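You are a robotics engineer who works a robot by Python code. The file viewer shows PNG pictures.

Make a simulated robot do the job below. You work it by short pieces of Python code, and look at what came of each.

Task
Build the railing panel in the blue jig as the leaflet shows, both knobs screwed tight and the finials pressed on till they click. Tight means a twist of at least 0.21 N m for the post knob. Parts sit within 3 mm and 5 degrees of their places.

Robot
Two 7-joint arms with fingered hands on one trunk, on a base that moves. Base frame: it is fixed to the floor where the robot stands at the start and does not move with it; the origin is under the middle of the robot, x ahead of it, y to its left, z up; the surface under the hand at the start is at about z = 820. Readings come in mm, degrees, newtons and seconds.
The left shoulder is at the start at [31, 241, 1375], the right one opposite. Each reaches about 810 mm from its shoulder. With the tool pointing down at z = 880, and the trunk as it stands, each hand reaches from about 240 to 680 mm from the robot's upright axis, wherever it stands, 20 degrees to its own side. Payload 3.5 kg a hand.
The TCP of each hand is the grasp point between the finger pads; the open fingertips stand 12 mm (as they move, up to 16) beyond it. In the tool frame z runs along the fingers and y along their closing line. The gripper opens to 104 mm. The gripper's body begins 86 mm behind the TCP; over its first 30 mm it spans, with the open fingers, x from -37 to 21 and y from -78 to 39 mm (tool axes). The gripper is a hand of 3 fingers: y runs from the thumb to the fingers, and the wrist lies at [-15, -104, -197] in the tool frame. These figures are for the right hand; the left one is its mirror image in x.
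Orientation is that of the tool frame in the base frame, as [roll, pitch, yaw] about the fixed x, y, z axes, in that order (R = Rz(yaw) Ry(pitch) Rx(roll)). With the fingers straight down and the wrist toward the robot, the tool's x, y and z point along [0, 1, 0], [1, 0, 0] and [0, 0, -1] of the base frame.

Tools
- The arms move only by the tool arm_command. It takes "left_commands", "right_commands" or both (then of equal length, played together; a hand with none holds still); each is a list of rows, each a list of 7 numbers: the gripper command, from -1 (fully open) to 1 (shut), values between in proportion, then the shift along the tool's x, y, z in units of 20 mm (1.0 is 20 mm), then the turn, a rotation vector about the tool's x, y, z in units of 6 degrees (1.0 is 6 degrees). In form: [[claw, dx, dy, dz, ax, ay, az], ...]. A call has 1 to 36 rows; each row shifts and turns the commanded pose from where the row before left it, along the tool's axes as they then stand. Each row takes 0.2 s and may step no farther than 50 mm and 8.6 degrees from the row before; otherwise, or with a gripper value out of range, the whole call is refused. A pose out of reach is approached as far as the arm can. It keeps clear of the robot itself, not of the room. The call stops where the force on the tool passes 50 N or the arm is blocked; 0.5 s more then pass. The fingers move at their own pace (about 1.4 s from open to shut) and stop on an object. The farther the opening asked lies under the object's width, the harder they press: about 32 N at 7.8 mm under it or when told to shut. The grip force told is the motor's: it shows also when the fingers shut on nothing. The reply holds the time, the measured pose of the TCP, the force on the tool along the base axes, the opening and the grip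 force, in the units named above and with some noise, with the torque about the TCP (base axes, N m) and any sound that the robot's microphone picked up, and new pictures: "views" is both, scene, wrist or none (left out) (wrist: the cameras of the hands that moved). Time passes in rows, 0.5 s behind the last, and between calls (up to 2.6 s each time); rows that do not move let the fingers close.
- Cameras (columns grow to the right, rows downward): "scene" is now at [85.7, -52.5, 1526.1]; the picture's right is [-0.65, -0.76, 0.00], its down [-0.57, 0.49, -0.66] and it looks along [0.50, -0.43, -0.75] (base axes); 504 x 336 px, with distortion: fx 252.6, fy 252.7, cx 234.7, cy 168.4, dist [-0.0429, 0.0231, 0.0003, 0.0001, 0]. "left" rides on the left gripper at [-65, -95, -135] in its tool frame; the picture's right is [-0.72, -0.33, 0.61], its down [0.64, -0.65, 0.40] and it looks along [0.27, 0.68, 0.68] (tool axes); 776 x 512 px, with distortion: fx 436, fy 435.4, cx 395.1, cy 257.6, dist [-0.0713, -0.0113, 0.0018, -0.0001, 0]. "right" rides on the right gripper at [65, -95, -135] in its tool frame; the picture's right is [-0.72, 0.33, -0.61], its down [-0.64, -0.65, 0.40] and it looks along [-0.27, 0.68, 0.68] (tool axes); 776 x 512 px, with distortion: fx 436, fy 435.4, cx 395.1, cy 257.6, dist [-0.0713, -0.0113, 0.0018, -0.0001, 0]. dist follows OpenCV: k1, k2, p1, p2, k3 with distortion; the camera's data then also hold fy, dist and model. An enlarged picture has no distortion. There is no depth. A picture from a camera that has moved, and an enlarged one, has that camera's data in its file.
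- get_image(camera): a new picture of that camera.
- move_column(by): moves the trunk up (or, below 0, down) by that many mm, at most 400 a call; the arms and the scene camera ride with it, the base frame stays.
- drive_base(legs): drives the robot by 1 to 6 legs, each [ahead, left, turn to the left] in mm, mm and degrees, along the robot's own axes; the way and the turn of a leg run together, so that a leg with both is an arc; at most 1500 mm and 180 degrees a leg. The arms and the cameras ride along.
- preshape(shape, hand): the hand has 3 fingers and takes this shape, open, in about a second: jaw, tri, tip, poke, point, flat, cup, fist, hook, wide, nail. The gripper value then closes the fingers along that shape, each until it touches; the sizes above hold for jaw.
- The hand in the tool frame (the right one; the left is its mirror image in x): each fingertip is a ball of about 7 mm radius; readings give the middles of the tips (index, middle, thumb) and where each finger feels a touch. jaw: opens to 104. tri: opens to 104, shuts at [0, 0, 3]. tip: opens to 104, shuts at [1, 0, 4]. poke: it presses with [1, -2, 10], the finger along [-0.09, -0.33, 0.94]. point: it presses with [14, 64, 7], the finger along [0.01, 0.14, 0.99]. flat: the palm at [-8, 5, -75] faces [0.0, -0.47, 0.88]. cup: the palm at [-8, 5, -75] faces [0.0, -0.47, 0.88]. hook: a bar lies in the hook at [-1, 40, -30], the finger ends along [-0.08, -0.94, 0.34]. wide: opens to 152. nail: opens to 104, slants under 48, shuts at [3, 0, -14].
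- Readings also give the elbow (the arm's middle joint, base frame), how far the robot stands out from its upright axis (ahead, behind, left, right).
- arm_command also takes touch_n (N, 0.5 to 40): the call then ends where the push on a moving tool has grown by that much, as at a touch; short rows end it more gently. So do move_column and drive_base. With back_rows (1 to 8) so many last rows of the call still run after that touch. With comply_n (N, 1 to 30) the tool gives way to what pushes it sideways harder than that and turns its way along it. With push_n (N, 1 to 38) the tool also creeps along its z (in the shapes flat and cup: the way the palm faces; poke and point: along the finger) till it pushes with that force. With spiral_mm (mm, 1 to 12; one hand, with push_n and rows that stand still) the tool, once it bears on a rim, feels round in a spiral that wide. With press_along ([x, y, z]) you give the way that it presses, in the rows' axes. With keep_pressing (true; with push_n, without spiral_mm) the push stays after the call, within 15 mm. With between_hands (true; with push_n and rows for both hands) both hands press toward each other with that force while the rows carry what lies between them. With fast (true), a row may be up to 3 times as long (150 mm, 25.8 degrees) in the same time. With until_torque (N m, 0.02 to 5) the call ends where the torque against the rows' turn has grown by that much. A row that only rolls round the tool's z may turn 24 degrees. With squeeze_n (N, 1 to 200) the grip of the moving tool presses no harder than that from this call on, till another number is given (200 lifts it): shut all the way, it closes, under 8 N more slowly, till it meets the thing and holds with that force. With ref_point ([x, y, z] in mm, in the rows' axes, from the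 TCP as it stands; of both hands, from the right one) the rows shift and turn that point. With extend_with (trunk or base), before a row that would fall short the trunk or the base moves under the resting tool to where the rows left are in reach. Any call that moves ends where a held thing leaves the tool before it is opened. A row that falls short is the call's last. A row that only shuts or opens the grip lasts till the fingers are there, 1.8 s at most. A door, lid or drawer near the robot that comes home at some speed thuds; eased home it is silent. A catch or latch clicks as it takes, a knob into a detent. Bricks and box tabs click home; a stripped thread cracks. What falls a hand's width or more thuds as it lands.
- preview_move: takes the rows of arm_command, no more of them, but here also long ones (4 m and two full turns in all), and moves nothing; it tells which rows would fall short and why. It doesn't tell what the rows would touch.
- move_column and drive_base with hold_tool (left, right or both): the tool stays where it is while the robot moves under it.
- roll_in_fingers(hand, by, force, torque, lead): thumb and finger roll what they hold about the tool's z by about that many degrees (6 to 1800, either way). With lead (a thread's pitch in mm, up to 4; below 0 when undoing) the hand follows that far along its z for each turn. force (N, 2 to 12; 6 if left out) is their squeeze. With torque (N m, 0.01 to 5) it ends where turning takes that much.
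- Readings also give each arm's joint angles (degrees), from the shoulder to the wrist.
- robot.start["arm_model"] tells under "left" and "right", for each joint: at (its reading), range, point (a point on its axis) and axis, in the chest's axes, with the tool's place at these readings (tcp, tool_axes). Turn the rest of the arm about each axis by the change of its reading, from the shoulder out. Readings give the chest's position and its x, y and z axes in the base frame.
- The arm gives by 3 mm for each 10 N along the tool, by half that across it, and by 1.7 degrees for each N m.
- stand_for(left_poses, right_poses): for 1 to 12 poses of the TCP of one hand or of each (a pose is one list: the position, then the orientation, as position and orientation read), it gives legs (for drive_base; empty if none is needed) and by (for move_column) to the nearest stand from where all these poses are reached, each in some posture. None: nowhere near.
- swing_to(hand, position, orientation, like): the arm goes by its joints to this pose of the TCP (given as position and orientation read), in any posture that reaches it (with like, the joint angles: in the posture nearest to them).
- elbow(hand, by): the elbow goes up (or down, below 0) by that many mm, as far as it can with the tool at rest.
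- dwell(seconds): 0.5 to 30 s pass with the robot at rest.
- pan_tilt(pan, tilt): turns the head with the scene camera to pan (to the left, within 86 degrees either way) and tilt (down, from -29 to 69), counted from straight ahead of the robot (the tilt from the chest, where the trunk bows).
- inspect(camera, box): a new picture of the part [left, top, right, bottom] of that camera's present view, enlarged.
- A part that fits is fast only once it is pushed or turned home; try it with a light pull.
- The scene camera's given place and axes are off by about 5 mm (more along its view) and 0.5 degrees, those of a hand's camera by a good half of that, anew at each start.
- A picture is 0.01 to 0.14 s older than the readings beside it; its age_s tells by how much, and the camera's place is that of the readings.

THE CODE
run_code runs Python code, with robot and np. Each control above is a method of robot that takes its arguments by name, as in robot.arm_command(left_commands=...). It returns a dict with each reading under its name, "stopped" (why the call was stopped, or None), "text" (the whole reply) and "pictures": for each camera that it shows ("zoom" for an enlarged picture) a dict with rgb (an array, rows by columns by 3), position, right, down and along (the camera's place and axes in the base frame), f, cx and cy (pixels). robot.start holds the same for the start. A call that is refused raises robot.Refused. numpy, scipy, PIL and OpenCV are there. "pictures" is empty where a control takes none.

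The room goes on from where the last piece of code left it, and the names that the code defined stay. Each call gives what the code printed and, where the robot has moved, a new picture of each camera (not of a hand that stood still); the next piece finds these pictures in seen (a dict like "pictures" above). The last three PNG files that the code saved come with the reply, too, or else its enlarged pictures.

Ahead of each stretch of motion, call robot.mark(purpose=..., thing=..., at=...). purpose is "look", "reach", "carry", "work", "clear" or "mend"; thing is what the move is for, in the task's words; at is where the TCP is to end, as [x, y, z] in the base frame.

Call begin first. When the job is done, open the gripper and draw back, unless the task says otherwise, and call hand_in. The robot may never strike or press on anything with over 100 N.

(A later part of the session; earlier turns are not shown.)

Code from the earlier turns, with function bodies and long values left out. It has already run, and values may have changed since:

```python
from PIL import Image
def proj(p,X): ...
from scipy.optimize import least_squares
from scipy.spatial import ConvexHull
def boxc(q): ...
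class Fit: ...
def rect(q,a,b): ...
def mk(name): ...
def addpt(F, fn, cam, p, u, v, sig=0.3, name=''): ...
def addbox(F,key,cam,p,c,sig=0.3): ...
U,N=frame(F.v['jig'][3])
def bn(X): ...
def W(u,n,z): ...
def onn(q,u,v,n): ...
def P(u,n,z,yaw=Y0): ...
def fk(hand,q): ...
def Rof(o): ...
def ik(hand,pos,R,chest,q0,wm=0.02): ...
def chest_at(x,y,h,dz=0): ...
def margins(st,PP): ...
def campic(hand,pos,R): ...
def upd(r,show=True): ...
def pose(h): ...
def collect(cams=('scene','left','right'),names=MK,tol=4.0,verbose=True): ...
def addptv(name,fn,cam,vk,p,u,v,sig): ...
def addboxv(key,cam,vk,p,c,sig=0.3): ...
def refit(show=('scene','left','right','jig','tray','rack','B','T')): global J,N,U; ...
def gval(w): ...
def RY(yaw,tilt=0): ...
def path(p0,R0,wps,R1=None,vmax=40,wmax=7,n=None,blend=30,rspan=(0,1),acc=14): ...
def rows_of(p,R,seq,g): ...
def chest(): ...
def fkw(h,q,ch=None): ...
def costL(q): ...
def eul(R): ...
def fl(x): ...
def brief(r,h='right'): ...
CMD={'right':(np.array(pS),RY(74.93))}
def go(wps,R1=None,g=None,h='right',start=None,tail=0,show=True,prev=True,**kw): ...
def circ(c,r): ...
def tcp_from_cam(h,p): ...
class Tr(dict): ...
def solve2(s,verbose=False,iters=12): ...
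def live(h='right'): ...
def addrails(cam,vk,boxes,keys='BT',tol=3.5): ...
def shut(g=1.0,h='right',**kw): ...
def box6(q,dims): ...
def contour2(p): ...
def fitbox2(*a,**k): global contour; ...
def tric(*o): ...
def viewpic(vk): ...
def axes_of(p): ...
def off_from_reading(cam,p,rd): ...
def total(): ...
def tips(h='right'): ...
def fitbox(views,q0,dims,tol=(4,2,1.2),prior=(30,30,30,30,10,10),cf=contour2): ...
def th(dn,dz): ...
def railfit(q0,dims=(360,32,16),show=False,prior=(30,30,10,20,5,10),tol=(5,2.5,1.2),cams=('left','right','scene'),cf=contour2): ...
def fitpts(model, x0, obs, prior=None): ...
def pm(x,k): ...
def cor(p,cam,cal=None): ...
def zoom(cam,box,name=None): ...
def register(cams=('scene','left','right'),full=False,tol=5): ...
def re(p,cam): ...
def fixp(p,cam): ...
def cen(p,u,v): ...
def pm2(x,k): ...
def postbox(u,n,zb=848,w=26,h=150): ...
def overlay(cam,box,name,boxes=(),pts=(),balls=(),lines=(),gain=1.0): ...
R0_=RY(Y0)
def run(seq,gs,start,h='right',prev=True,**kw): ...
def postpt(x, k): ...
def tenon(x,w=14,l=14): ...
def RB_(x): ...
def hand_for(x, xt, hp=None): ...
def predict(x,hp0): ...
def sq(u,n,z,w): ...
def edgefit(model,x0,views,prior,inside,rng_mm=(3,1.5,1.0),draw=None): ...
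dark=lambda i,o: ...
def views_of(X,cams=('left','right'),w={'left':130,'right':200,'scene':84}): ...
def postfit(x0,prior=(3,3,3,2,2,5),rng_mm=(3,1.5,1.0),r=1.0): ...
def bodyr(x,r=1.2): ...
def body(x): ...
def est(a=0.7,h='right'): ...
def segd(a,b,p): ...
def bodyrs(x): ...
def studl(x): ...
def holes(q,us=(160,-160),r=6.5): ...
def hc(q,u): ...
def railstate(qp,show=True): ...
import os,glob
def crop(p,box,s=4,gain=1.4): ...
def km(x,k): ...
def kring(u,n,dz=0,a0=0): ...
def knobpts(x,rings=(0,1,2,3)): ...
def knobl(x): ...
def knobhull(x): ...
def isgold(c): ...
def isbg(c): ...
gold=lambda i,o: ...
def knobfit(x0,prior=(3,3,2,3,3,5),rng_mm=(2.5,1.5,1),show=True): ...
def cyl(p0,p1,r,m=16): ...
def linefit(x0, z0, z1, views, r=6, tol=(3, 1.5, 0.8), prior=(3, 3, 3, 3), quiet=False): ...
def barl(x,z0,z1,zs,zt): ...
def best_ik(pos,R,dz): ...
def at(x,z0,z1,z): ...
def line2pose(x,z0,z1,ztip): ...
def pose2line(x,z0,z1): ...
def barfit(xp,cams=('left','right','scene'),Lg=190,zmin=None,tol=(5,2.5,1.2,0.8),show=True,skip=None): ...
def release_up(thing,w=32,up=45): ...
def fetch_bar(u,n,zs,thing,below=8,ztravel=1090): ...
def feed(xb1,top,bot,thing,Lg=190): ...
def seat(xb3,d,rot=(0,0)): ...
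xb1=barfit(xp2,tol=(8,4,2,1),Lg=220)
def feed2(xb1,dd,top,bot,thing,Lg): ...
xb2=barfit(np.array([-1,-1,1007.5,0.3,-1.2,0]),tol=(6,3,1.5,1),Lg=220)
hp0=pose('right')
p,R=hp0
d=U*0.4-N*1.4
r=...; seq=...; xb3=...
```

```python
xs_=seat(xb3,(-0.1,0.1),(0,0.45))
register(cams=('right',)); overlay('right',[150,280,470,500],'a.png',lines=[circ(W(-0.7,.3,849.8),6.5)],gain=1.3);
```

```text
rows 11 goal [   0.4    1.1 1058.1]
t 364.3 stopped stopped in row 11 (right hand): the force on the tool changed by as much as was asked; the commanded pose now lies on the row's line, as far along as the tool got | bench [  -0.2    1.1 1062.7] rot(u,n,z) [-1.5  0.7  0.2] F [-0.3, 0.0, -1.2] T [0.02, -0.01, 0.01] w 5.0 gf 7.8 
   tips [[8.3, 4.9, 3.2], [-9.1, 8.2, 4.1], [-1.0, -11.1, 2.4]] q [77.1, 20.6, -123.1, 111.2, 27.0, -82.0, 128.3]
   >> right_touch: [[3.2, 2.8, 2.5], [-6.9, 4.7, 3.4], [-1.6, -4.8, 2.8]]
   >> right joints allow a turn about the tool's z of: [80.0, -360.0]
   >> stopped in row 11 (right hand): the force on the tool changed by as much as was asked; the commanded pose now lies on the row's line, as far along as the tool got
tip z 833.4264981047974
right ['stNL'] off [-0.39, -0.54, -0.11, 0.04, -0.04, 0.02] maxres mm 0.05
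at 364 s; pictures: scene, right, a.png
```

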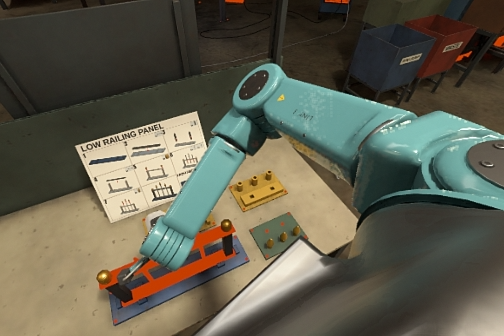

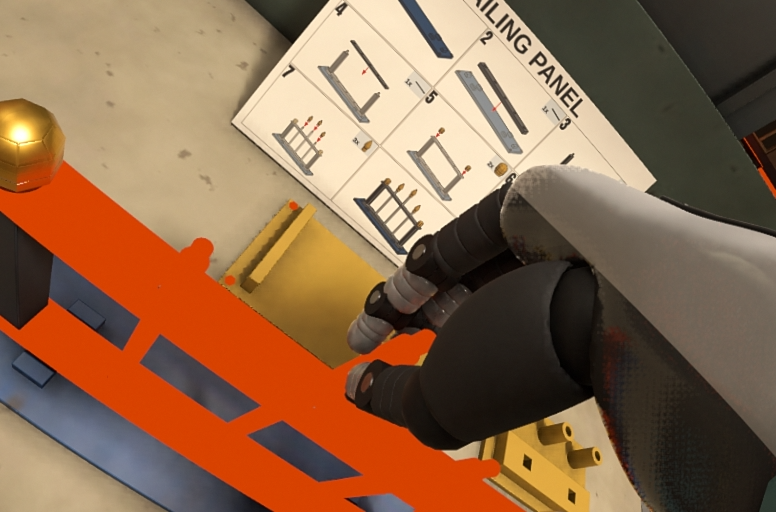

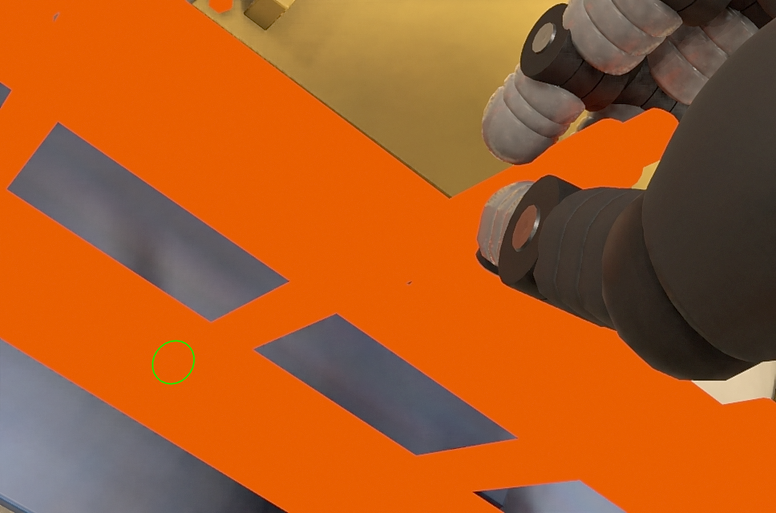

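```python
import inspect as _i
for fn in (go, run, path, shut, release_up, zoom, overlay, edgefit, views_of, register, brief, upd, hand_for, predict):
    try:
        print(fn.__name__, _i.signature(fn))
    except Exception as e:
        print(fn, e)
print(bn(pose('right')[0]) if isinstance(pose('right'),tuple) else pose('right'))
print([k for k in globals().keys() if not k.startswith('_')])
```

```text
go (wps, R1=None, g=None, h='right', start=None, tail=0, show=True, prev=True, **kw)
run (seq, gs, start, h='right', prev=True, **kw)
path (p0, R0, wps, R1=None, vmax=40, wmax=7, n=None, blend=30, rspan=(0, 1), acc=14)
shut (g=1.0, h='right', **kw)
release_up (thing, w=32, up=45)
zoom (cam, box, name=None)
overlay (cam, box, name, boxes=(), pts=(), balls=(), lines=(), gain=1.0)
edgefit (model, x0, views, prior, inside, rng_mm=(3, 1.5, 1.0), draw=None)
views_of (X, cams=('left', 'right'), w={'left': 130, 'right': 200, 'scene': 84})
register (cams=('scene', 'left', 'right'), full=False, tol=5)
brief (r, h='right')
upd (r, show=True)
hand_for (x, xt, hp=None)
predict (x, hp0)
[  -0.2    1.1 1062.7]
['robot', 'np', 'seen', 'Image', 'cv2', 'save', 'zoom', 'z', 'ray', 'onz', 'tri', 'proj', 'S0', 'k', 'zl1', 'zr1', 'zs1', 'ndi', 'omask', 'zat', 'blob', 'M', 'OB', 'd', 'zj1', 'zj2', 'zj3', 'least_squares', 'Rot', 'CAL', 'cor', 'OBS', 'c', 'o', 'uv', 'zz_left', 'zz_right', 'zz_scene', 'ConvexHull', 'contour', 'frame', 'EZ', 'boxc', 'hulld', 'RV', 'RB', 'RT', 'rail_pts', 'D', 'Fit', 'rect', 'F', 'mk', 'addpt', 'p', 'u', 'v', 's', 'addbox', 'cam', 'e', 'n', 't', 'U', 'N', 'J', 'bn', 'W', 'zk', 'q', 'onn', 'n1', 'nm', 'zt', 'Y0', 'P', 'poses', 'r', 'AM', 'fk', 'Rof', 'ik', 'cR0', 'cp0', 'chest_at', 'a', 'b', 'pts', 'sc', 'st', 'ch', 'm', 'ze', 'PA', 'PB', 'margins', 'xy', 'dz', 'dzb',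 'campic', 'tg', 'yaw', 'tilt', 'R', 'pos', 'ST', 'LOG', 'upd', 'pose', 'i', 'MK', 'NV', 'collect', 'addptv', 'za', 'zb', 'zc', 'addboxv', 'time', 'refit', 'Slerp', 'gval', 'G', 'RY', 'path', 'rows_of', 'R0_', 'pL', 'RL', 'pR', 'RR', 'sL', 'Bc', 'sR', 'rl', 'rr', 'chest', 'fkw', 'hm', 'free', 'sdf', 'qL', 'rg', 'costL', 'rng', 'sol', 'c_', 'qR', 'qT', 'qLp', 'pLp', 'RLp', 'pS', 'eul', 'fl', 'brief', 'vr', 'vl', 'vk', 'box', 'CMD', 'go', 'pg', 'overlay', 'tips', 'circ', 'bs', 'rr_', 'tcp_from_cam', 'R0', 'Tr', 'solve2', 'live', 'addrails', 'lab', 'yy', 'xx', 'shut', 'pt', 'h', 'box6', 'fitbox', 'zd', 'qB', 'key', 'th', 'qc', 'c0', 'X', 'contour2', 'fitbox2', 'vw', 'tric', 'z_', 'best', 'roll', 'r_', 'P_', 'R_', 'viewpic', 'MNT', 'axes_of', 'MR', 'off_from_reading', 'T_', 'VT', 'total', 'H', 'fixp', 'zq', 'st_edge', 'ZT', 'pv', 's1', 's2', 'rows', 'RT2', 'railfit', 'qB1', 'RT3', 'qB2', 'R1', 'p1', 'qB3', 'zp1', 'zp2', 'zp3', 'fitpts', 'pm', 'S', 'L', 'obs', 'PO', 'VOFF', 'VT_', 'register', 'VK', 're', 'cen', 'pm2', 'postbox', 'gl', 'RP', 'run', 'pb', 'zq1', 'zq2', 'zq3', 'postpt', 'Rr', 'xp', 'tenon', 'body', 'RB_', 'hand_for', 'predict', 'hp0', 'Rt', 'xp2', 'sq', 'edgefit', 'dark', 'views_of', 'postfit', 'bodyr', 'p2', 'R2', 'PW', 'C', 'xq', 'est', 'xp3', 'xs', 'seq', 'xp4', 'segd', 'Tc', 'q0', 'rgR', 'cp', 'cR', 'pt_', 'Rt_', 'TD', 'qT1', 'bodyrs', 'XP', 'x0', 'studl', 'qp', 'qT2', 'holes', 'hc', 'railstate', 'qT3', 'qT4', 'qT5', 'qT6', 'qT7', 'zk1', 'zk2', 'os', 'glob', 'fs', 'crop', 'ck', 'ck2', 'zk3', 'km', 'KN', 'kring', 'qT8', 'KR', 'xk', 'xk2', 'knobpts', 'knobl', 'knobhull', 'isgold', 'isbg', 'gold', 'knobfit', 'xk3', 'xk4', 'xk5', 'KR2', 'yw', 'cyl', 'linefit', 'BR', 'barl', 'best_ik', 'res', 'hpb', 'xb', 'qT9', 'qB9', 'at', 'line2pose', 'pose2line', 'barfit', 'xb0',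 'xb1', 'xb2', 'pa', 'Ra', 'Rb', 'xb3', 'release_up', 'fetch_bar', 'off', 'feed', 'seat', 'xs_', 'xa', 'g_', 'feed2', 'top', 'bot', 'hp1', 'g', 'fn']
at 364 s; pictures: none, as the robot has not moved
```

```python
FI=[(-298,-36.4),(-350.2,-36.6),(-401.8,-36.7)]
for cam in ('scene','left','right'):
    pic=robot.get_image(camera=cam)['pictures'][cam]
    print(cam, pic['position'], [np.round(proj(cor(cam,pic) if False else pic, W(u_,n_,856)),0) for u_,n_ in FI])
    Image.fromarray(pic['rgb']).save(f'/tmp/now_{cam}.png')
import dis
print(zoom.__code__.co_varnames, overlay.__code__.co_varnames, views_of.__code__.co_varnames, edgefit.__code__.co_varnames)
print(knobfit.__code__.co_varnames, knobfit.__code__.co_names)
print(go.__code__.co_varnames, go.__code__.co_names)
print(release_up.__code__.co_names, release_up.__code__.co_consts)
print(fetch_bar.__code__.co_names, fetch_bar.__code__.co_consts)
```

```text
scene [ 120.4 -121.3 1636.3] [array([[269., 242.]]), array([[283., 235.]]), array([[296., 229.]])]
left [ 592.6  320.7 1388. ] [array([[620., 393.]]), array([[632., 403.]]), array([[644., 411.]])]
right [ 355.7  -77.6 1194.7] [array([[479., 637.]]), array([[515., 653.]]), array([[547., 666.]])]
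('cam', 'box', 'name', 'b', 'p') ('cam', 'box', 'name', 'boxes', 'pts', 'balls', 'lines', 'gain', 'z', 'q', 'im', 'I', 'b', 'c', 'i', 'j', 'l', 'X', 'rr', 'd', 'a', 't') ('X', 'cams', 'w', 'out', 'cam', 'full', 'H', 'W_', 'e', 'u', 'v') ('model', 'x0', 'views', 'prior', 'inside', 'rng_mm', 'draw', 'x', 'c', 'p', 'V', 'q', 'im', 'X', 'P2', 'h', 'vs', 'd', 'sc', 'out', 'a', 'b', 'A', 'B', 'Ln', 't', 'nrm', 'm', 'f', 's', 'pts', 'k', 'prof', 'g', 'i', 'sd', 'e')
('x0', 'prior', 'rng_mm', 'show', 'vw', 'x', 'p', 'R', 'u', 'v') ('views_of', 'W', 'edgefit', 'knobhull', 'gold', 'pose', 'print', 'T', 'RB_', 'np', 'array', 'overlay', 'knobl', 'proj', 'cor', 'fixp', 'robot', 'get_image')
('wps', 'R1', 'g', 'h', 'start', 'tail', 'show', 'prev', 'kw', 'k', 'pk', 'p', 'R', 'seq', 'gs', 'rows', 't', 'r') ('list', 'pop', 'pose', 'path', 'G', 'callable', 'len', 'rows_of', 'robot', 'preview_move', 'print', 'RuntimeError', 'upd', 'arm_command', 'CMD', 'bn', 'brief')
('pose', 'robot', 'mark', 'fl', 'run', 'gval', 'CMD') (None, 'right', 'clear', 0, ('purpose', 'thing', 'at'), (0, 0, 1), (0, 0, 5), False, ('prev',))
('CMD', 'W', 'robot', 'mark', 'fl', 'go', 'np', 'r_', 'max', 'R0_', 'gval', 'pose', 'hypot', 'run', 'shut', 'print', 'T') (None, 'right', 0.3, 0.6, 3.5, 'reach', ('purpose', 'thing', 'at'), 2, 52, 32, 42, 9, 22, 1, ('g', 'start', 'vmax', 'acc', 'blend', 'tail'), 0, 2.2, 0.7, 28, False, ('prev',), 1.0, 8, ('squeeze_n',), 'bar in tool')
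at 364 s; pictures: now_scene.png, now_left.png, now_right.png
```

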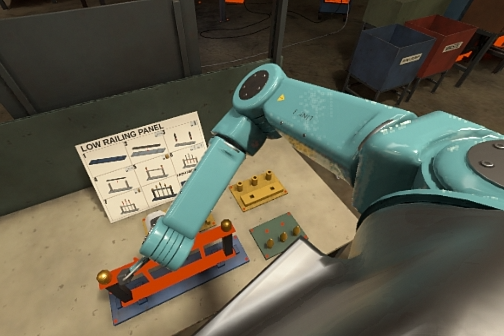

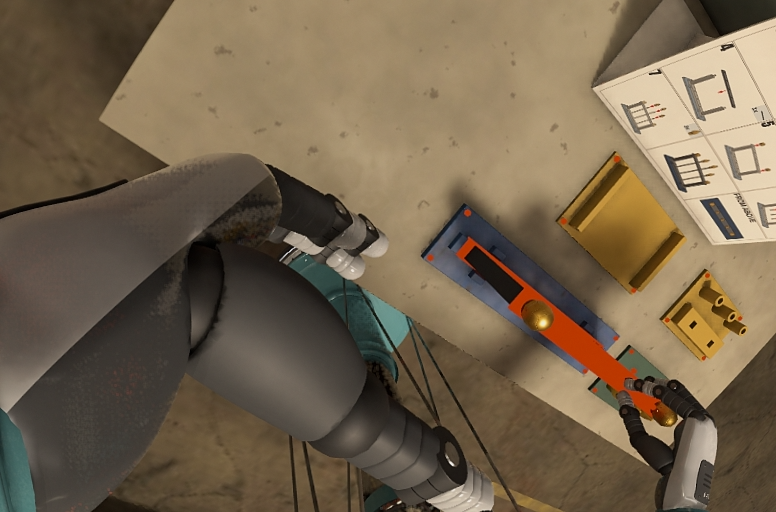

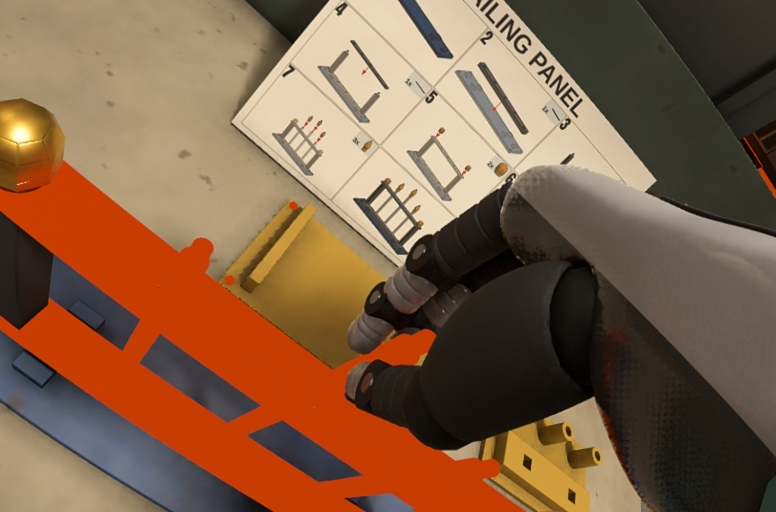

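```python
fs=sorted(glob.glob('/tmp/*.png')+glob.glob('*.png'),key=os.path.getmtime)
print(fs[-25:])
Image.fromarray(robot.start['pictures']['scene']['rgb']).save('/tmp/start_scene.png')
zf=zoom('scene',[250,212,316,256],'zf')
```

```text
['left_z.png', 'right_z.png', 'scene_z.png', 'c.png', 'b.png', 'a.png', '/tmp/now_scene.png', '/tmp/now_left.png', '/tmp/now_right.png']
Traceback (most recent call last):
  File "code119", line 4, in <module>
    zf=zoom('scene',[250,212,316,256],'zf')
  File "code53", line 10, in zoom
    if name: save(p,name)
             ~~~~^^^^^^^^
  File "code1", line 4, in save
    Image.fromarray(p['rgb']).save(name)
    ~~~~~~~~~~~~~~~~~~~~~~~~~~~~~~^^^^^^
ValueError: unknown file extension:
at 364 s; pictures: start_scene.png
```

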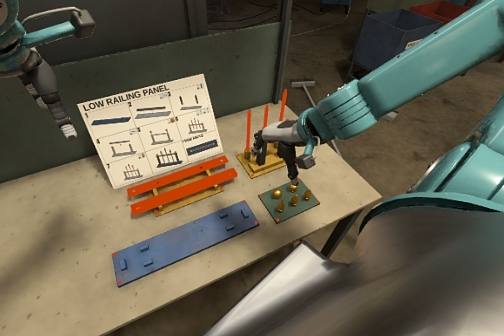

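```python
zf=zoom('scene',[254,214,314,254],'zf.png')
zl=zoom('right',[240,80,440,260],'zl.png')
print(zf['rgb'].shape)
```

```text
(332, 504, 3)
at 364 s; pictures: zf.png, zl.png
```

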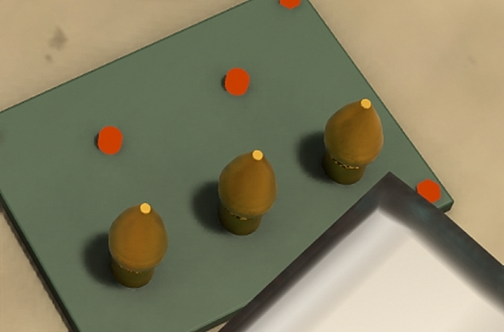

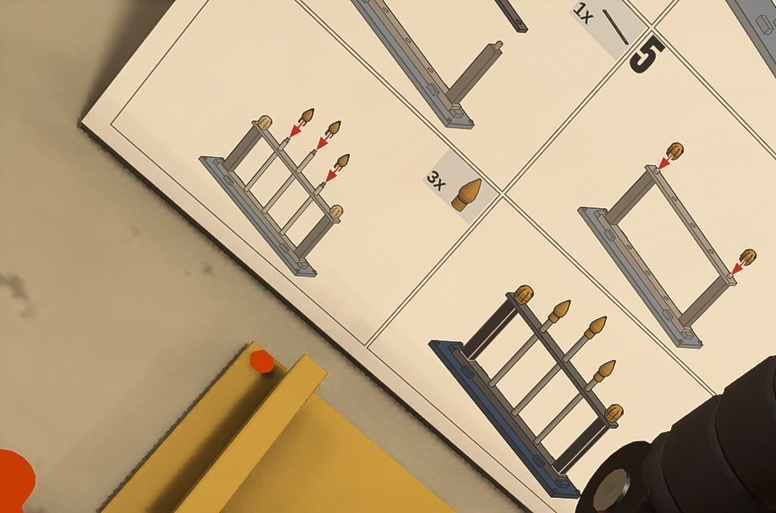

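```python
register()
PROF=[(0,8),(14,8),(14,8.5),(20,10.5),(25,11),(32,10),(40,7.6),(48,4.6),(54,2)]
def finl(x,prof=None):
    prof=prof or PROF
    R=RB_(x); p=W(*x[:3]); a=np.linspace(0,2*np.pi,37)
    return [p+(R@np.c_[r*np.cos(a),r*np.sin(a),0*a+h].T).T for h,r in prof]
L_=[]
for u_,n_ in FI: L_+=finl([u_,n_,829.6,0,0,0])
overlay('scene',[258,220,310,254],'a.png',lines=L_)
print(RB_([0,0,0,0,0,0]))
```

```text
scene ['jigNL', 'jigFR', 'stNR'] off [0.02, -0.05, -0.06, 0.0, 0.0, -0.0] maxres mm 0.06
left ['jigFL', 'jigNL', 'jigFR', 'jigNR', 'stNL', 'stNR', 'rackFL', 'rackNL', 'rackFR', 'rackNR', 'trayFL', 'trayNL'] off [0.38, 0.38, 0.18, -0.06, 0.08, -0.02] maxres mm 0.22
right ['stNL'] off [-0.39, -0.54, -0.11, 0.04, -0.04, 0.02] maxres mm 0.05
[[ 1.   0.3  0. ]
 [-0.3  1.   0. ]
 [ 0.   0.   1. ]]
at 364 s; pictures: a.png
```

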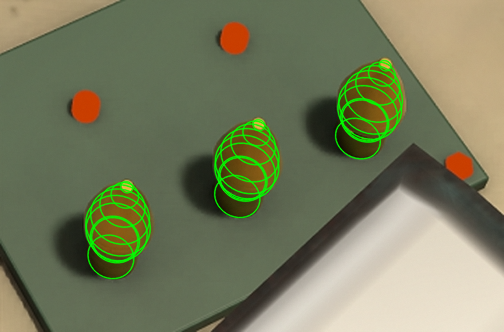

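```python
release_up('long bar')
p,R=CMD['right']
print(bn(p))
tgt=W(FI[0][0]+0.5,FI[0][1]+0.5,900)
robot.mark(purpose='reach',thing='finial',at=fl(W(FI[0][0]+0.5,FI[0][1]+0.5,856)))
r=go([W(-0.2,1.1,1122),W(-150,-20,1122),W(FI[0][0]+0.5,FI[0][1]+0.5,1040),tgt],R0_,g=gval(42),start=CMD['right'],vmax=42,acc=10,blend=35,tail=1)
```

```text
rows 3 goal [  -0.2    1.1 1067.7]
t 366.4 stopped None | bench [  -1.3    1.5 1066.8] rot(u,n,z) [-1.5  0.6 -0. ] F [-0.4, -0.4, -0.2] T [0.02, -0.02, -0.01] w 31.8 gf 0.0 
   tips [[8.6, 23.2, 4.4], [-8.5, 22.8, 3.7], [0.1, -24.0, 2.9]] q [77.4, 20.9, -122.8, 112.0, 27.3, -82.5, 128.2]
   >> right joints allow a turn about the tool's z of: [80.0, -360.0]
[  -0.2    1.1 1067.7]
rows 17 goal [-297.5  -35.9  900. ]
t 369.9 stopped None | bench [-296.3  -37.1  899.6] rot(u,n,z) [ 0.1  0.1 -0.1] F [0.1, 0.5, 0.2] T [0.01, -0.01, 0.01] w 40.6 gf 0.1 
   tips [[7.7, 28.3, 3.8], [-8.8, 28.3, 4.5], [-0.2, -29.2, 3.2]] q [44.2, 58.7, -121.5, 95.6, -21.6, -49.6, 136.0]
   >> right joints allow a turn about the tool's z of: [220.0, -40.0]
at 370 s; pictures: scene, right
```

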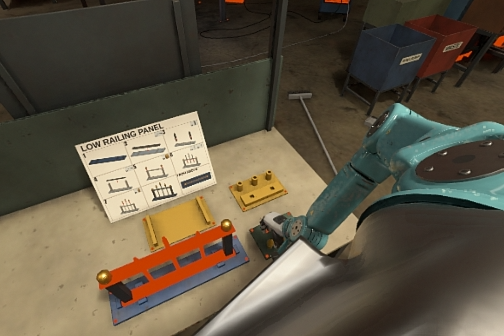

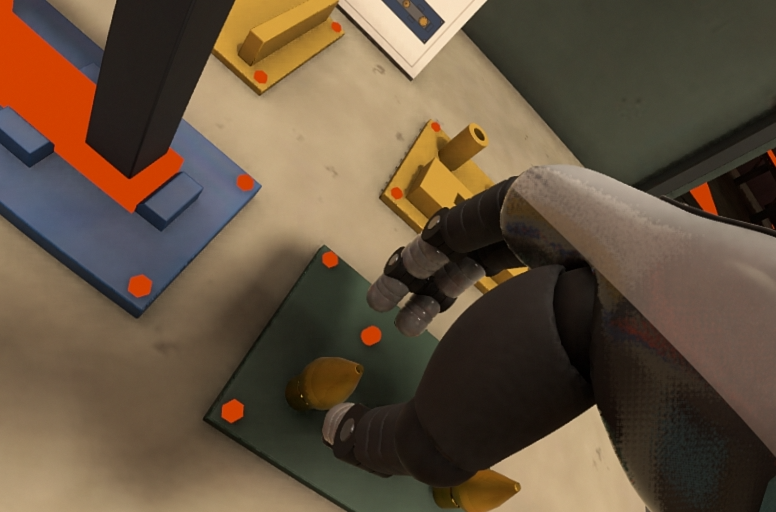

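```python
register()
L_=[]
for u_,n_ in FI: L_+=finl([u_,n_,829.6,0,0,0])
zoom('right',[262,335,392,425],'b.png')
overlay('right',[262,335,392,425],'a.png',lines=L_)
zoom('right',[410,442,540,512],'c.png')
```

```text
scene ['jigNL', 'jigFR', 'stNL', 'stNR'] off [0.02, -0.04, -0.01, 0.0, -0.0, 0.0] maxres mm 0.11
left ['jigFL', 'jigNL', 'jigFR', 'jigNR', 'stNL', 'stNR', 'rackFL', 'rackNL', 'rackFR', 'rackNR', 'trayFL', 'trayNL', 'trayFR', 'trayNR'] off [0.37, 0.38, 0.28, -0.07, 0.09, -0.03] maxres mm 0.22
right ['jigFR', 'jigNR', 'stNR', 'rackFL', 'rackNL', 'trayFL', 'trayNL'] off [1.13, -0.05, 0.6, 0.02, 0.02, -0.01] maxres mm 0.06
at 370 s; pictures: b.png, a.png, c.png
```

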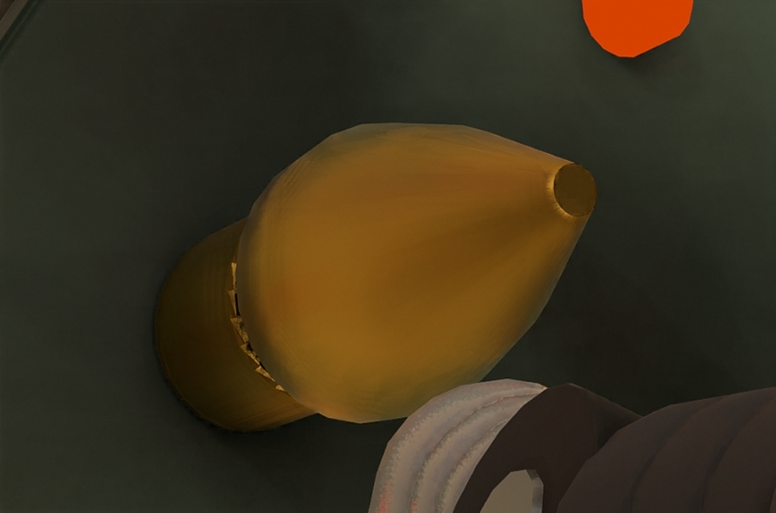

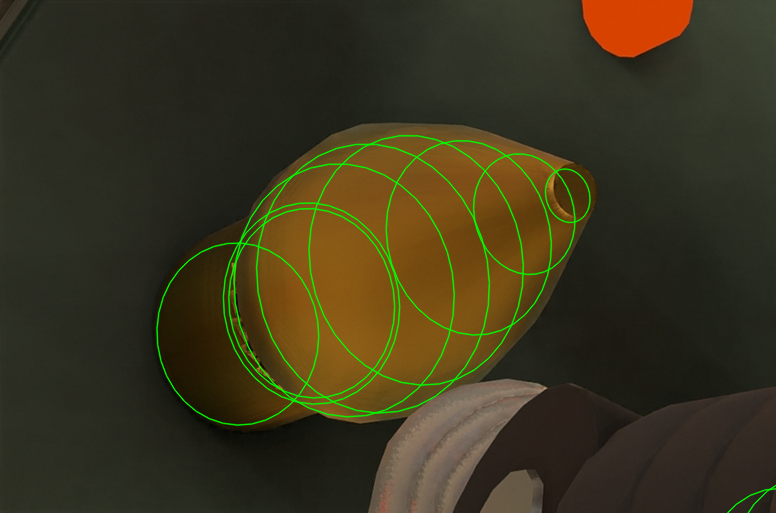

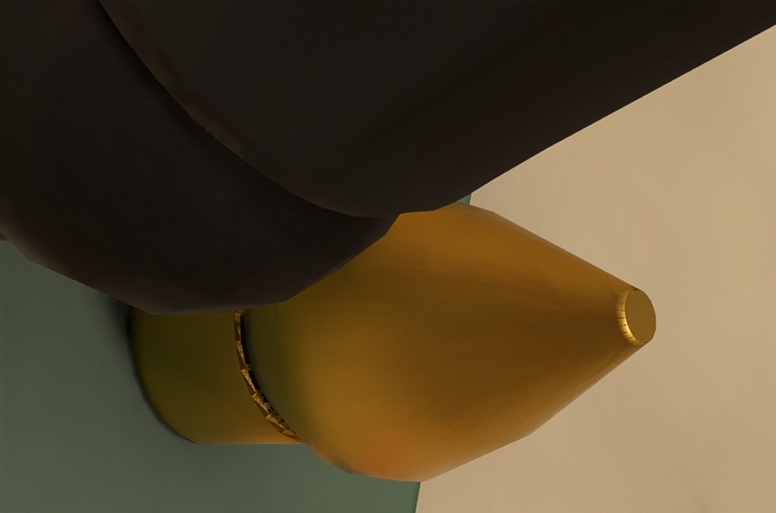

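```python
zb_=zoom('right',[262,335,392,425]); zc_=zoom('right',[410,442,540,512])
qb=cor('right',zb_); qc_=cor('right',zc_)
print(np.round(proj(qb,W(-298,-36.4,829.6+54)),1))
def hulldist(P2,pts):
    h=ConvexHull(P2); return (pts@h.equations[:,:2].T+h.equations[:,2]).max(1)
def rings(x,prof,n=48):
    R=RB_(x); p=W(*x[:3]); a=np.linspace(0,2*np.pi,n,endpoint=False)
    return np.vstack([p+(R@np.c_[r*np.cos(a),r*np.sin(a),0*a+h].T).T for h,r in prof])
bB=np.array([(272,180),(330,135),(362,124),(410,123),(465,126),(520,143),(575,163),(596,190),(585,222),(560,275),(535,322),(510,352),(485,378),(400,418),(360,423),(325,415),(250,213)],float)
cB=np.array([(153,330),(160,290),(180,258),(215,232),(240,220),(165,385),(195,419),(235,432),(275,427),(310,415)],float)
bC=np.array([(310,450),(345,470),(415,481),(470,460),(530,433),(590,386),(643,343),(656,316),(640,289),(570,251),(495,211),(470,205)],float)
cC=np.array([(195,442),(250,443),(295,443),(132,330),(140,375),(165,420)],float)
def res_(v):
    u1,n1_,u3,n3,rc,h1,r1,h2,r2,h3,r3,H,rt=v
    bulb=[(14,7.5),(h1,r1),(h2,r2),(h3,r3),(H,rt)]; col=[(0,rc),(14,rc)]
    o=[]
    for q_,x,b,c in ((qb,[u1,n1_,829.6,0,0,0],bB,cB),(qc_,[u3,n3,829.6,0,0,0],bC,cC)):
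        o+=list(hulldist(proj(q_,rings(x,bulb)),b))+list(hulldist(proj(q_,rings(x,col)),c))
    return np.array(o+[(H-54)*3,(u1+298)*2,(n1_+36.4)*2,(u3+401.8)*2,(n3+36.7)*2])
s_=least_squares(res_,[-298,-36.4,-401.8,-36.7,8.5,20,11,27,12,40,8.5,54,2])
print(np.round(s_.x,2),np.round(s_.fun,1))
```

```text
Traceback (most recent call last):
  File "code124", line 2, in <module>
    qb=cor('right',zb_); qc_=cor('right',zc_)
  File "code53", line 6, in cor
    if cal is None: cal={cam:CAL[cam]+p.get('voff',0)}
                             ~~~^^^^^
TypeError: unhashable type: 'dict'
at 370 s; pictures: 1797_zoom.png, 1798_zoom.png
```

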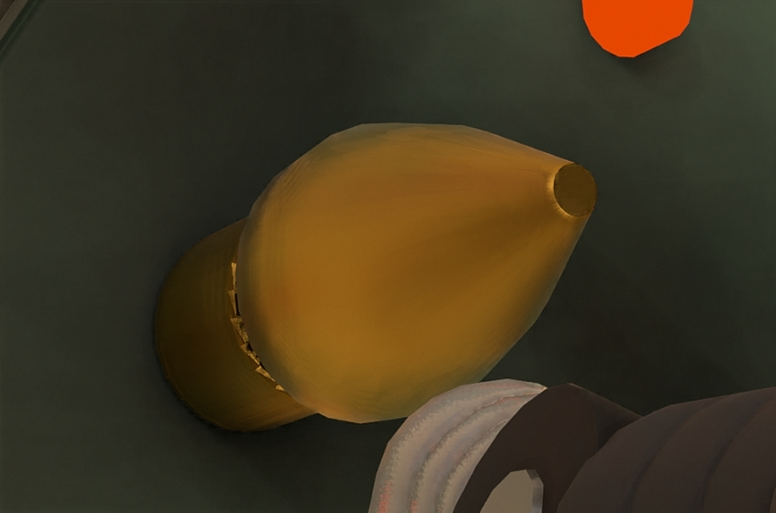

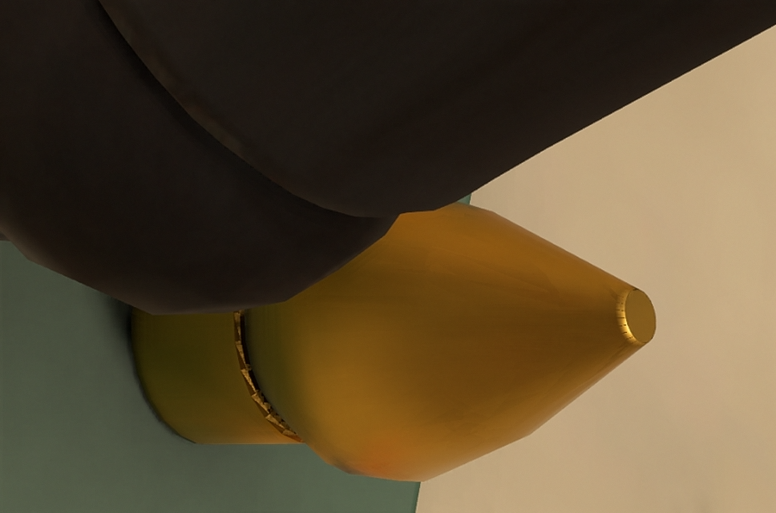

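```python
import inspect as _i
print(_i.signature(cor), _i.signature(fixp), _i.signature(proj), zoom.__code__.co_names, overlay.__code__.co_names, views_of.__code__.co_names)
qb=cor(zb_,'right'); qc_=cor(zc_,'right')
print(np.round(proj(qb,W(-298,-36.4,829.6+54)),1))
def hulldist(P2,pts):
    h=ConvexHull(P2); return (pts@h.equations[:,:2].T+h.equations[:,2]).max(1)
def rings(x,prof,n=48):
    R=RB_(x); p=W(*x[:3]); a=np.linspace(0,2*np.pi,n,endpoint=False)
    return np.vstack([p+(R@np.c_[r*np.cos(a),r*np.sin(a),0*a+h].T).T for h,r in prof])
bB=np.array([(272,180),(330,135),(362,124),(410,123),(465,126),(520,143),(575,163),(596,190),(585,222),(560,275),(535,322),(510,352),(485,378),(400,418),(360,423),(325,415),(250,213)],float)
cB=np.array([(153,330),(160,290),(180,258),(215,232),(240,220),(165,385),(195,419),(235,432),(275,427),(310,415)],float)
bC=np.array([(310,450),(345,470),(415,481),(470,460),(530,433),(590,386),(643,343),(656,316),(640,289),(570,251),(495,211),(470,205)],float)
cC=np.array([(195,442),(250,443),(295,443),(132,330),(140,375),(165,420)],float)
def res_(v):
    u1,n1_,u3,n3,rc,h1,r1,h2,r2,h3,r3,H,rt=v
    bulb=[(14,7.5),(h1,r1),(h2,r2),(h3,r3),(H,rt)]; col=[(0,rc),(14,rc)]
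    o=[]
    for q_,x,b,c in ((qb,[u1,n1_,829.6,0,0,0],bB,cB),(qc_,[u3,n3,829.6,0,0,0],bC,cC)):
        o+=list(hulldist(proj(q_,rings(x,bulb)),b))+list(hulldist(proj(q_,rings(x,col)),c))
    return np.array(o+[(H-54)*3,(u1+298)*2,(n1_+36.4)*2,(u3+401.8)*2,(n3+36.7)*2])
s_=least_squares(res_,[-298,-36.4,-401.8,-36.7,8.5,20,11,27,12,40,8.5,54,2])
print(np.round(s_.x,2),np.round(s_.fun,1))
```

```text
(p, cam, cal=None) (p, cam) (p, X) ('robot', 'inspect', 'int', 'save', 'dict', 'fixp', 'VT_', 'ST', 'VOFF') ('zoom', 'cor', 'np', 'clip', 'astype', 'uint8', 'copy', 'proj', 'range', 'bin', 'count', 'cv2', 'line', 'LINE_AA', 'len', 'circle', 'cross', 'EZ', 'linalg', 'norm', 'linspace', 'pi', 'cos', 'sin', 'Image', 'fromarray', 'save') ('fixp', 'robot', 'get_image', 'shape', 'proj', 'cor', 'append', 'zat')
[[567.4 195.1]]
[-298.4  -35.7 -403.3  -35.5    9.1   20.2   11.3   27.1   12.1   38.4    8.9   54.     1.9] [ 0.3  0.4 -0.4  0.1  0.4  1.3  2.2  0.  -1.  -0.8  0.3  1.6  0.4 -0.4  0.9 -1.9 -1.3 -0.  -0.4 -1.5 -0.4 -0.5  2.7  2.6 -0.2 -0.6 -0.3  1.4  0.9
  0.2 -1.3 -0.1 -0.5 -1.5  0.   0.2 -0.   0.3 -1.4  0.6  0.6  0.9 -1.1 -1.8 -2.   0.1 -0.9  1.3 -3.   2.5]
at 370 s; pictures: none, as the robot has not moved
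```

```python
PROF=[(0,9.05),(14,9.05),(20.2,11.3),(27.1,12.1),(38.4,8.9),(54,1.9)]
FI=[(-298.4,-35.7),(-350.8,-35.6),(-403.3,-35.5)]
def truetcp():
    z=zoom('right',[0,0,776,512]); a=cor(z,'right'); z0=dict(z); z0['voff']=0; b=cor(z0,'right')
    A=np.c_[a['right'],a['down'],a['along']]; B=np.c_[b['right'],b['down'],b['along']]
    p,R=pose('right'); dR=A@np.linalg.inv(B)
    return np.array(a['position'])+dR@(p-np.array(b['position'])), dR@R
pt,Rt=truetcp(); print(bn(pt), bn(pose('right')[0]), bn(CMD['right'][0]))
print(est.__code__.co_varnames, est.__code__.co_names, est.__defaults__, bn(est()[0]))
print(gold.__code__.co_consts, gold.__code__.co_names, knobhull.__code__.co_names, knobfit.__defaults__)
```

```text
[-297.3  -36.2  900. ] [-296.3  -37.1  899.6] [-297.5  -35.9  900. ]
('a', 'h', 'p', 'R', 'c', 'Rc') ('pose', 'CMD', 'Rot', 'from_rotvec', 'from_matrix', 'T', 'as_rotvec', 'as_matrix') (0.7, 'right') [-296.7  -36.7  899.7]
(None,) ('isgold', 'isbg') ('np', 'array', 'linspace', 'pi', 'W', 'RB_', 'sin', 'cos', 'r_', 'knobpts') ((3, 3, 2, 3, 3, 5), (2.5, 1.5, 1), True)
at 370 s; pictures: 1799_zoom.png
```

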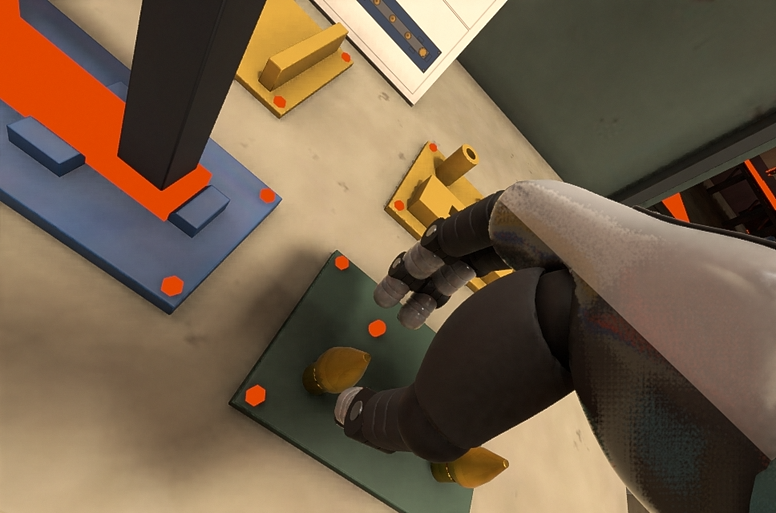

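```python
robot.mark(purpose='reach',thing='finial',at=fl(W(FI[0][0]+0.5,FI[0][1]+0.8,858.6)))
r=go([W(FI[0][0]+0.5,FI[0][1]+0.8,858.6)],R0_,g=gval(34),start=CMD['right'],vmax=22,acc=9)
shut(1.0,squeeze_n=9)
register()
L_=finl([FI[0][0],FI[0][1],829.6,0,0,0])
overlay('right',[290,290,430,420],'a.png',lines=L_,balls=tips())
```

```text
rows 4 goal [-297.9  -34.9  858.6]
t 371.1 stopped None | bench [-296.1  -34.8  857.9] rot(u,n,z) [ 0.1  0.1 -0.2] F [-0.1, 0.0, 0.4] T [-0.03, -0.01, -0.01] w 34.5 gf 0.1 
   tips [[8.1, 23.1, 4.3], [-9.1, 24.3, 3.2], [0.6, -22.9, 3.6]] q [38.3, 52.0, -118.9, 83.5, -24.5, -46.3, 141.2]
   >> right joints allow a turn about the tool's z of: [170.0, -50.0]
t 372.5 stopped None | bench [-296.2  -35.   857.9] rot(u,n,z) [ 0.1  0.  -0.2] F [0.4, -0.2, 0.0] T [0.02, 0.05, -0.01] w 17.9 gf 5.3 
   tips [[8.7, 12.6, 4.4], [-9.1, 16.5, 3.8], [0.2, -18.5, 2.8]] q [38.4, 52.0, -119.0, 83.6, -24.5, -46.3, 141.2]
   >> right_mean force: [0.24, 0.03, 0.1]
   >> right_touch: [[4.3, 7.1, 3.2], [-8.6, 10.3, 2.6], [-1.3, -11.9, 2.1]]
   >> right joints allow a turn about the tool's z of: [170.0, -50.0]
scene ['jigNL', 'jigFR', 'stNL', 'stNR'] off [0.04, -0.08, -0.1, 0.01, -0.0, -0.0] maxres mm 0.1
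left ['jigFL', 'jigNL', 'jigFR', 'jigNR', 'stNL', 'stNR', 'rackFL', 'rackNL', 'rackFR', 'rackNR', 'trayFL', 'trayNL', 'trayFR', 'trayNR'] off [0.29, 0.3, 0.34, -0.07, 0.1, -0.03] maxres mm 0.24
right ['jigFR', 'jigNR', 'stNR', 'rackNL', 'trayFL', 'trayNL'] off [-0.03, 0.33, 0.16, 0.02, -0.04, -0.06] maxres mm 0.1
Traceback (most recent call last):
  File "code127", line 6, in <module>
    overlay('right',[290,290,430,420],'a.png',lines=L_,balls=tips())
    ~~~~~~~^^^^^^^^^^^^^^^^^^^^^^^^^^^^^^^^^^^^^^^^^^^^^^^^^^^^^^^^^
  File "code55", line 15, in overlay
    for X,rr in balls:
        ^^^^
ValueError: too many values to unpack (expected 2)
at 372 s; pictures: scene, right, 1829_zoom.png, 1830_zoom.png, 1831_zoom.png
```

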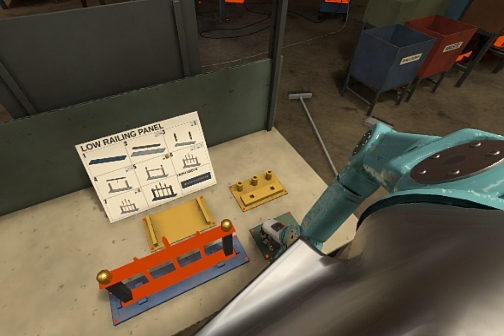

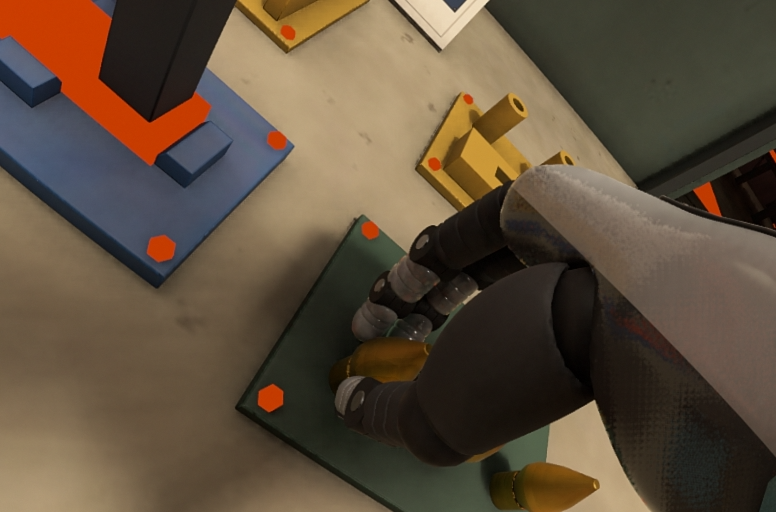

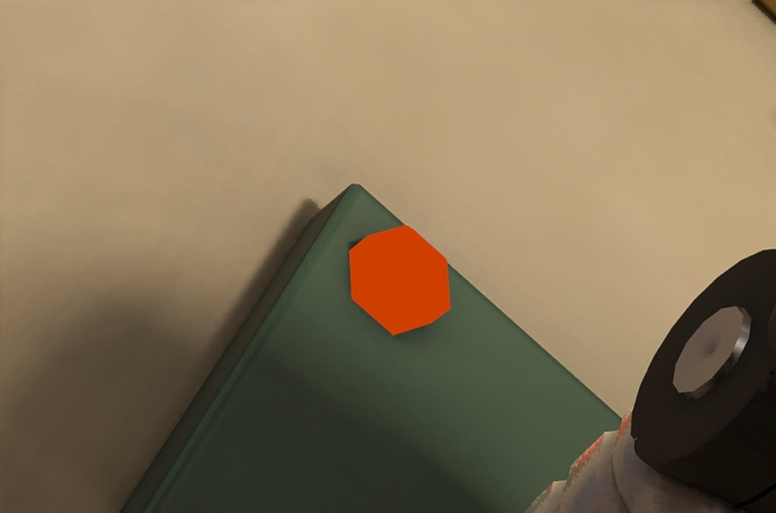

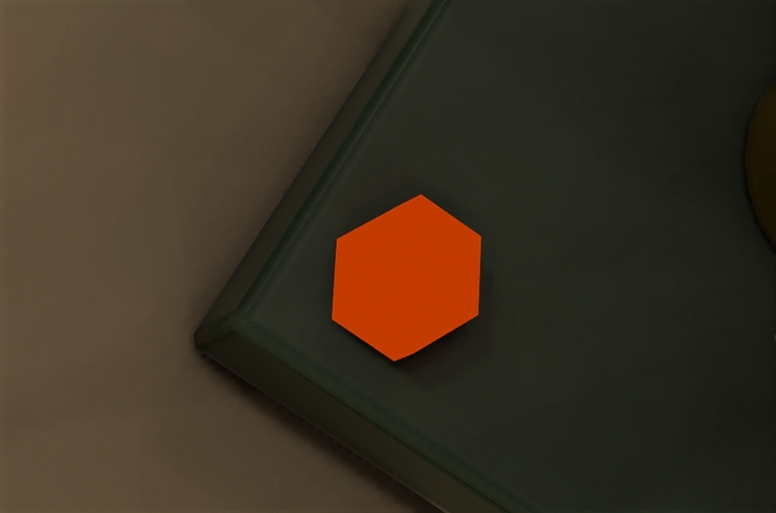

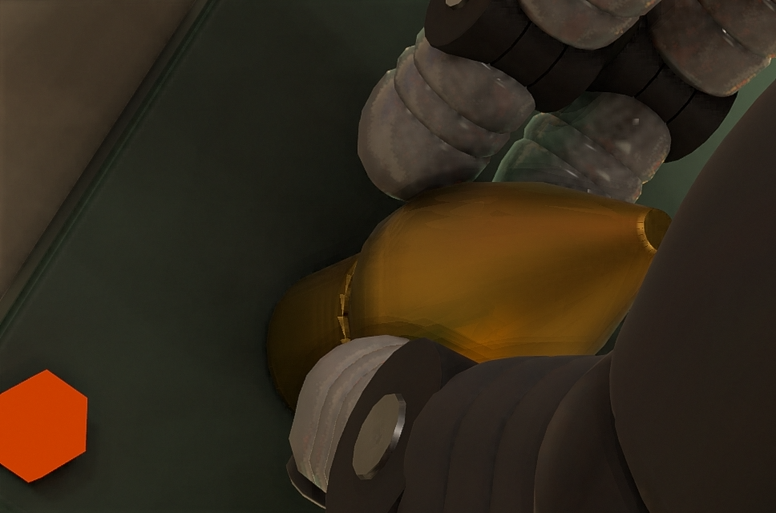

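```python
pt,Rt=truetcp(); print(bn(pt))
xf=np.array([FI[0][0],FI[0][1],829.6,0,0,0]); hpf=(pt,Rt)
offf=bn(pt)-xf[:3]; print('tcp - finial foot',offf)
PIN=[(79.3,0.7,1053.0),(-0.7,0.2,1093.0),(-80.7,-0.4,1053.0)]
c=bn(CMD['right'][0])
tg=np.array(PIN[0])+offf+[0,0,6]
robot.mark(purpose='carry',thing='finial',at=fl(W(tg[0],tg[1],tg[2]-19)))
seq=[(CMD['right'][0]+np.array([0,0,d_]),CMD['right'][1]) for d_ in (4,11,22)]
seq+=path(seq[-1][0],R0_,[W(c[0],c[1],1085),W(-130,-12,1142),W(tg[0],tg[1],1142),W(*tg)],R0_,vmax=38,acc=9,blend=35)
r=run(seq+[seq[-1]],[1.0]*(len(seq)+1),CMD['right'])
```

```text
[-296.3  -35.1  857.6]
tcp - finial foot [ 2.1  0.6 28. ]
rows 25 goal [  81.4    1.3 1087. ]
t 377.9 stopped None | bench [  81.2    1.8 1084.5] rot(u,n,z) [0.1 0.3 0.2] F [0.2, -0.2, -0.5] T [0.0, 0.04, 0.0] w 15.7 gf 8.4 
   tips [[8.1, 10.4, 4.2], [-9.1, 16.5, 3.8], [0.1, -16.8, 3.3]] q [66.4, 12.3, -103.3, 99.8, 28.1, -90.1, 112.3]
   >> right_touch: [[3.5, 7.5, 3.4], [-8.3, 10.8, 3.7], [-0.6, -10.9, 2.3]]
   >> right joints allow a turn about the tool's z of: [100.0, -90.0]
at 378 s; pictures: scene, right, 1833_zoom.png
```

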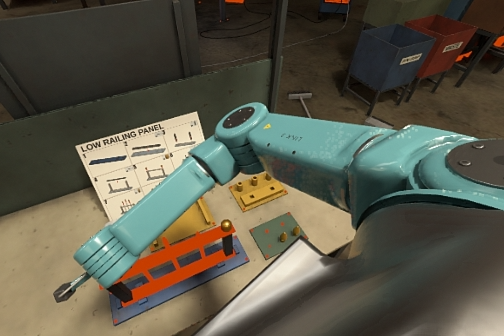

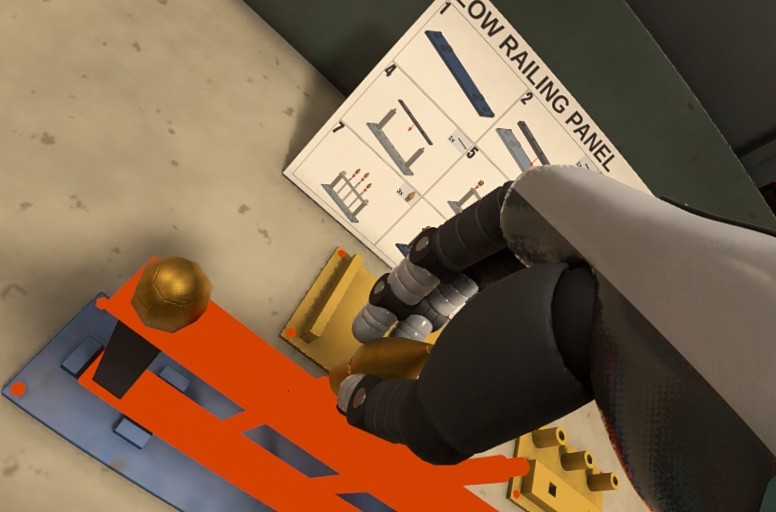

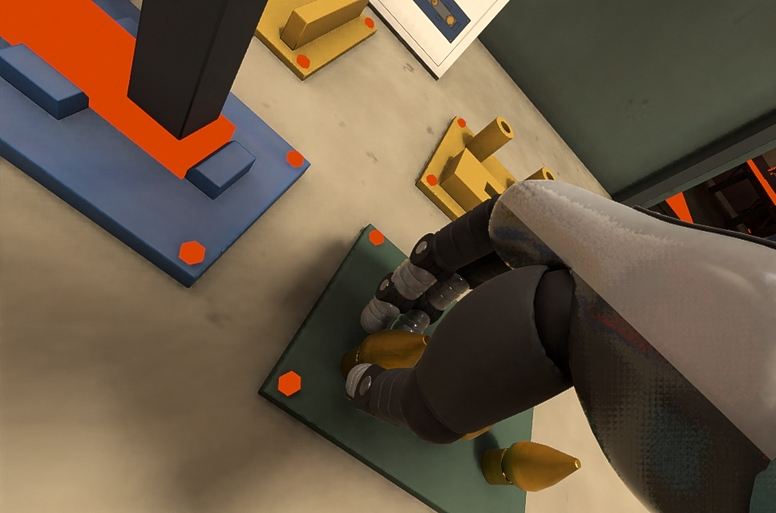

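```python
register()
pt,Rt=truetcp(); print(bn(pt))
xf1=predict(xf,hpf); print(xf1)
def pinl(P_):
    u_,n_,z_=P_
    return [circ(W(u_,n_,z_),2),circ(W(u_,n_,z_-2),4),circ(W(u_,n_,z_-13.3),4),circ(W(u_,n_,z_-13.3),6),circ(W(u_,n_,z_-30),6)]
def fshow(x,P_,names=('a.png','b.png'),w={'left':70,'right':150}):
    for cam,nm in zip(('left','right'),names):
        q=cor(fixp(robot.get_image(camera=cam)['pictures'][cam],cam),cam)
        u_,v_=proj(q,W(x[0],x[1],x[2]+12))[0]
        ww=w[cam]; hh=ww*0.33
        overlay(cam,[u_-ww/2,v_-hh,u_+ww/2,v_+hh],nm,lines=finl(x)+pinl(P_),gain=1.3)
fshow(xf1,PIN[0])
```

```text
scene ['jigNL', 'jigFR', 'stNL', 'stNR'] off [0.06, -0.04, -0.09, 0.0, -0.0, 0.0] maxres mm 0.11
left ['jigFL', 'jigNL', 'jigFR', 'jigNR', 'stNL', 'stNR', 'rackFL', 'rackNL', 'rackFR', 'rackNR', 'trayFL', 'trayNR'] off [0.36, 0.35, 0.19, -0.07, 0.09, -0.03] maxres mm 0.22
right ['jigNL', 'stNL', 'rackNL'] off [0.2, -0.38, -1.22, 0.12, -0.01, -0.06] maxres mm 0.12
[  81.9    1.6 1085.7]
[  79.3    1.2 1056.5   -0.     0.3    0.3]
at 378 s; pictures: a.png, b.png
```

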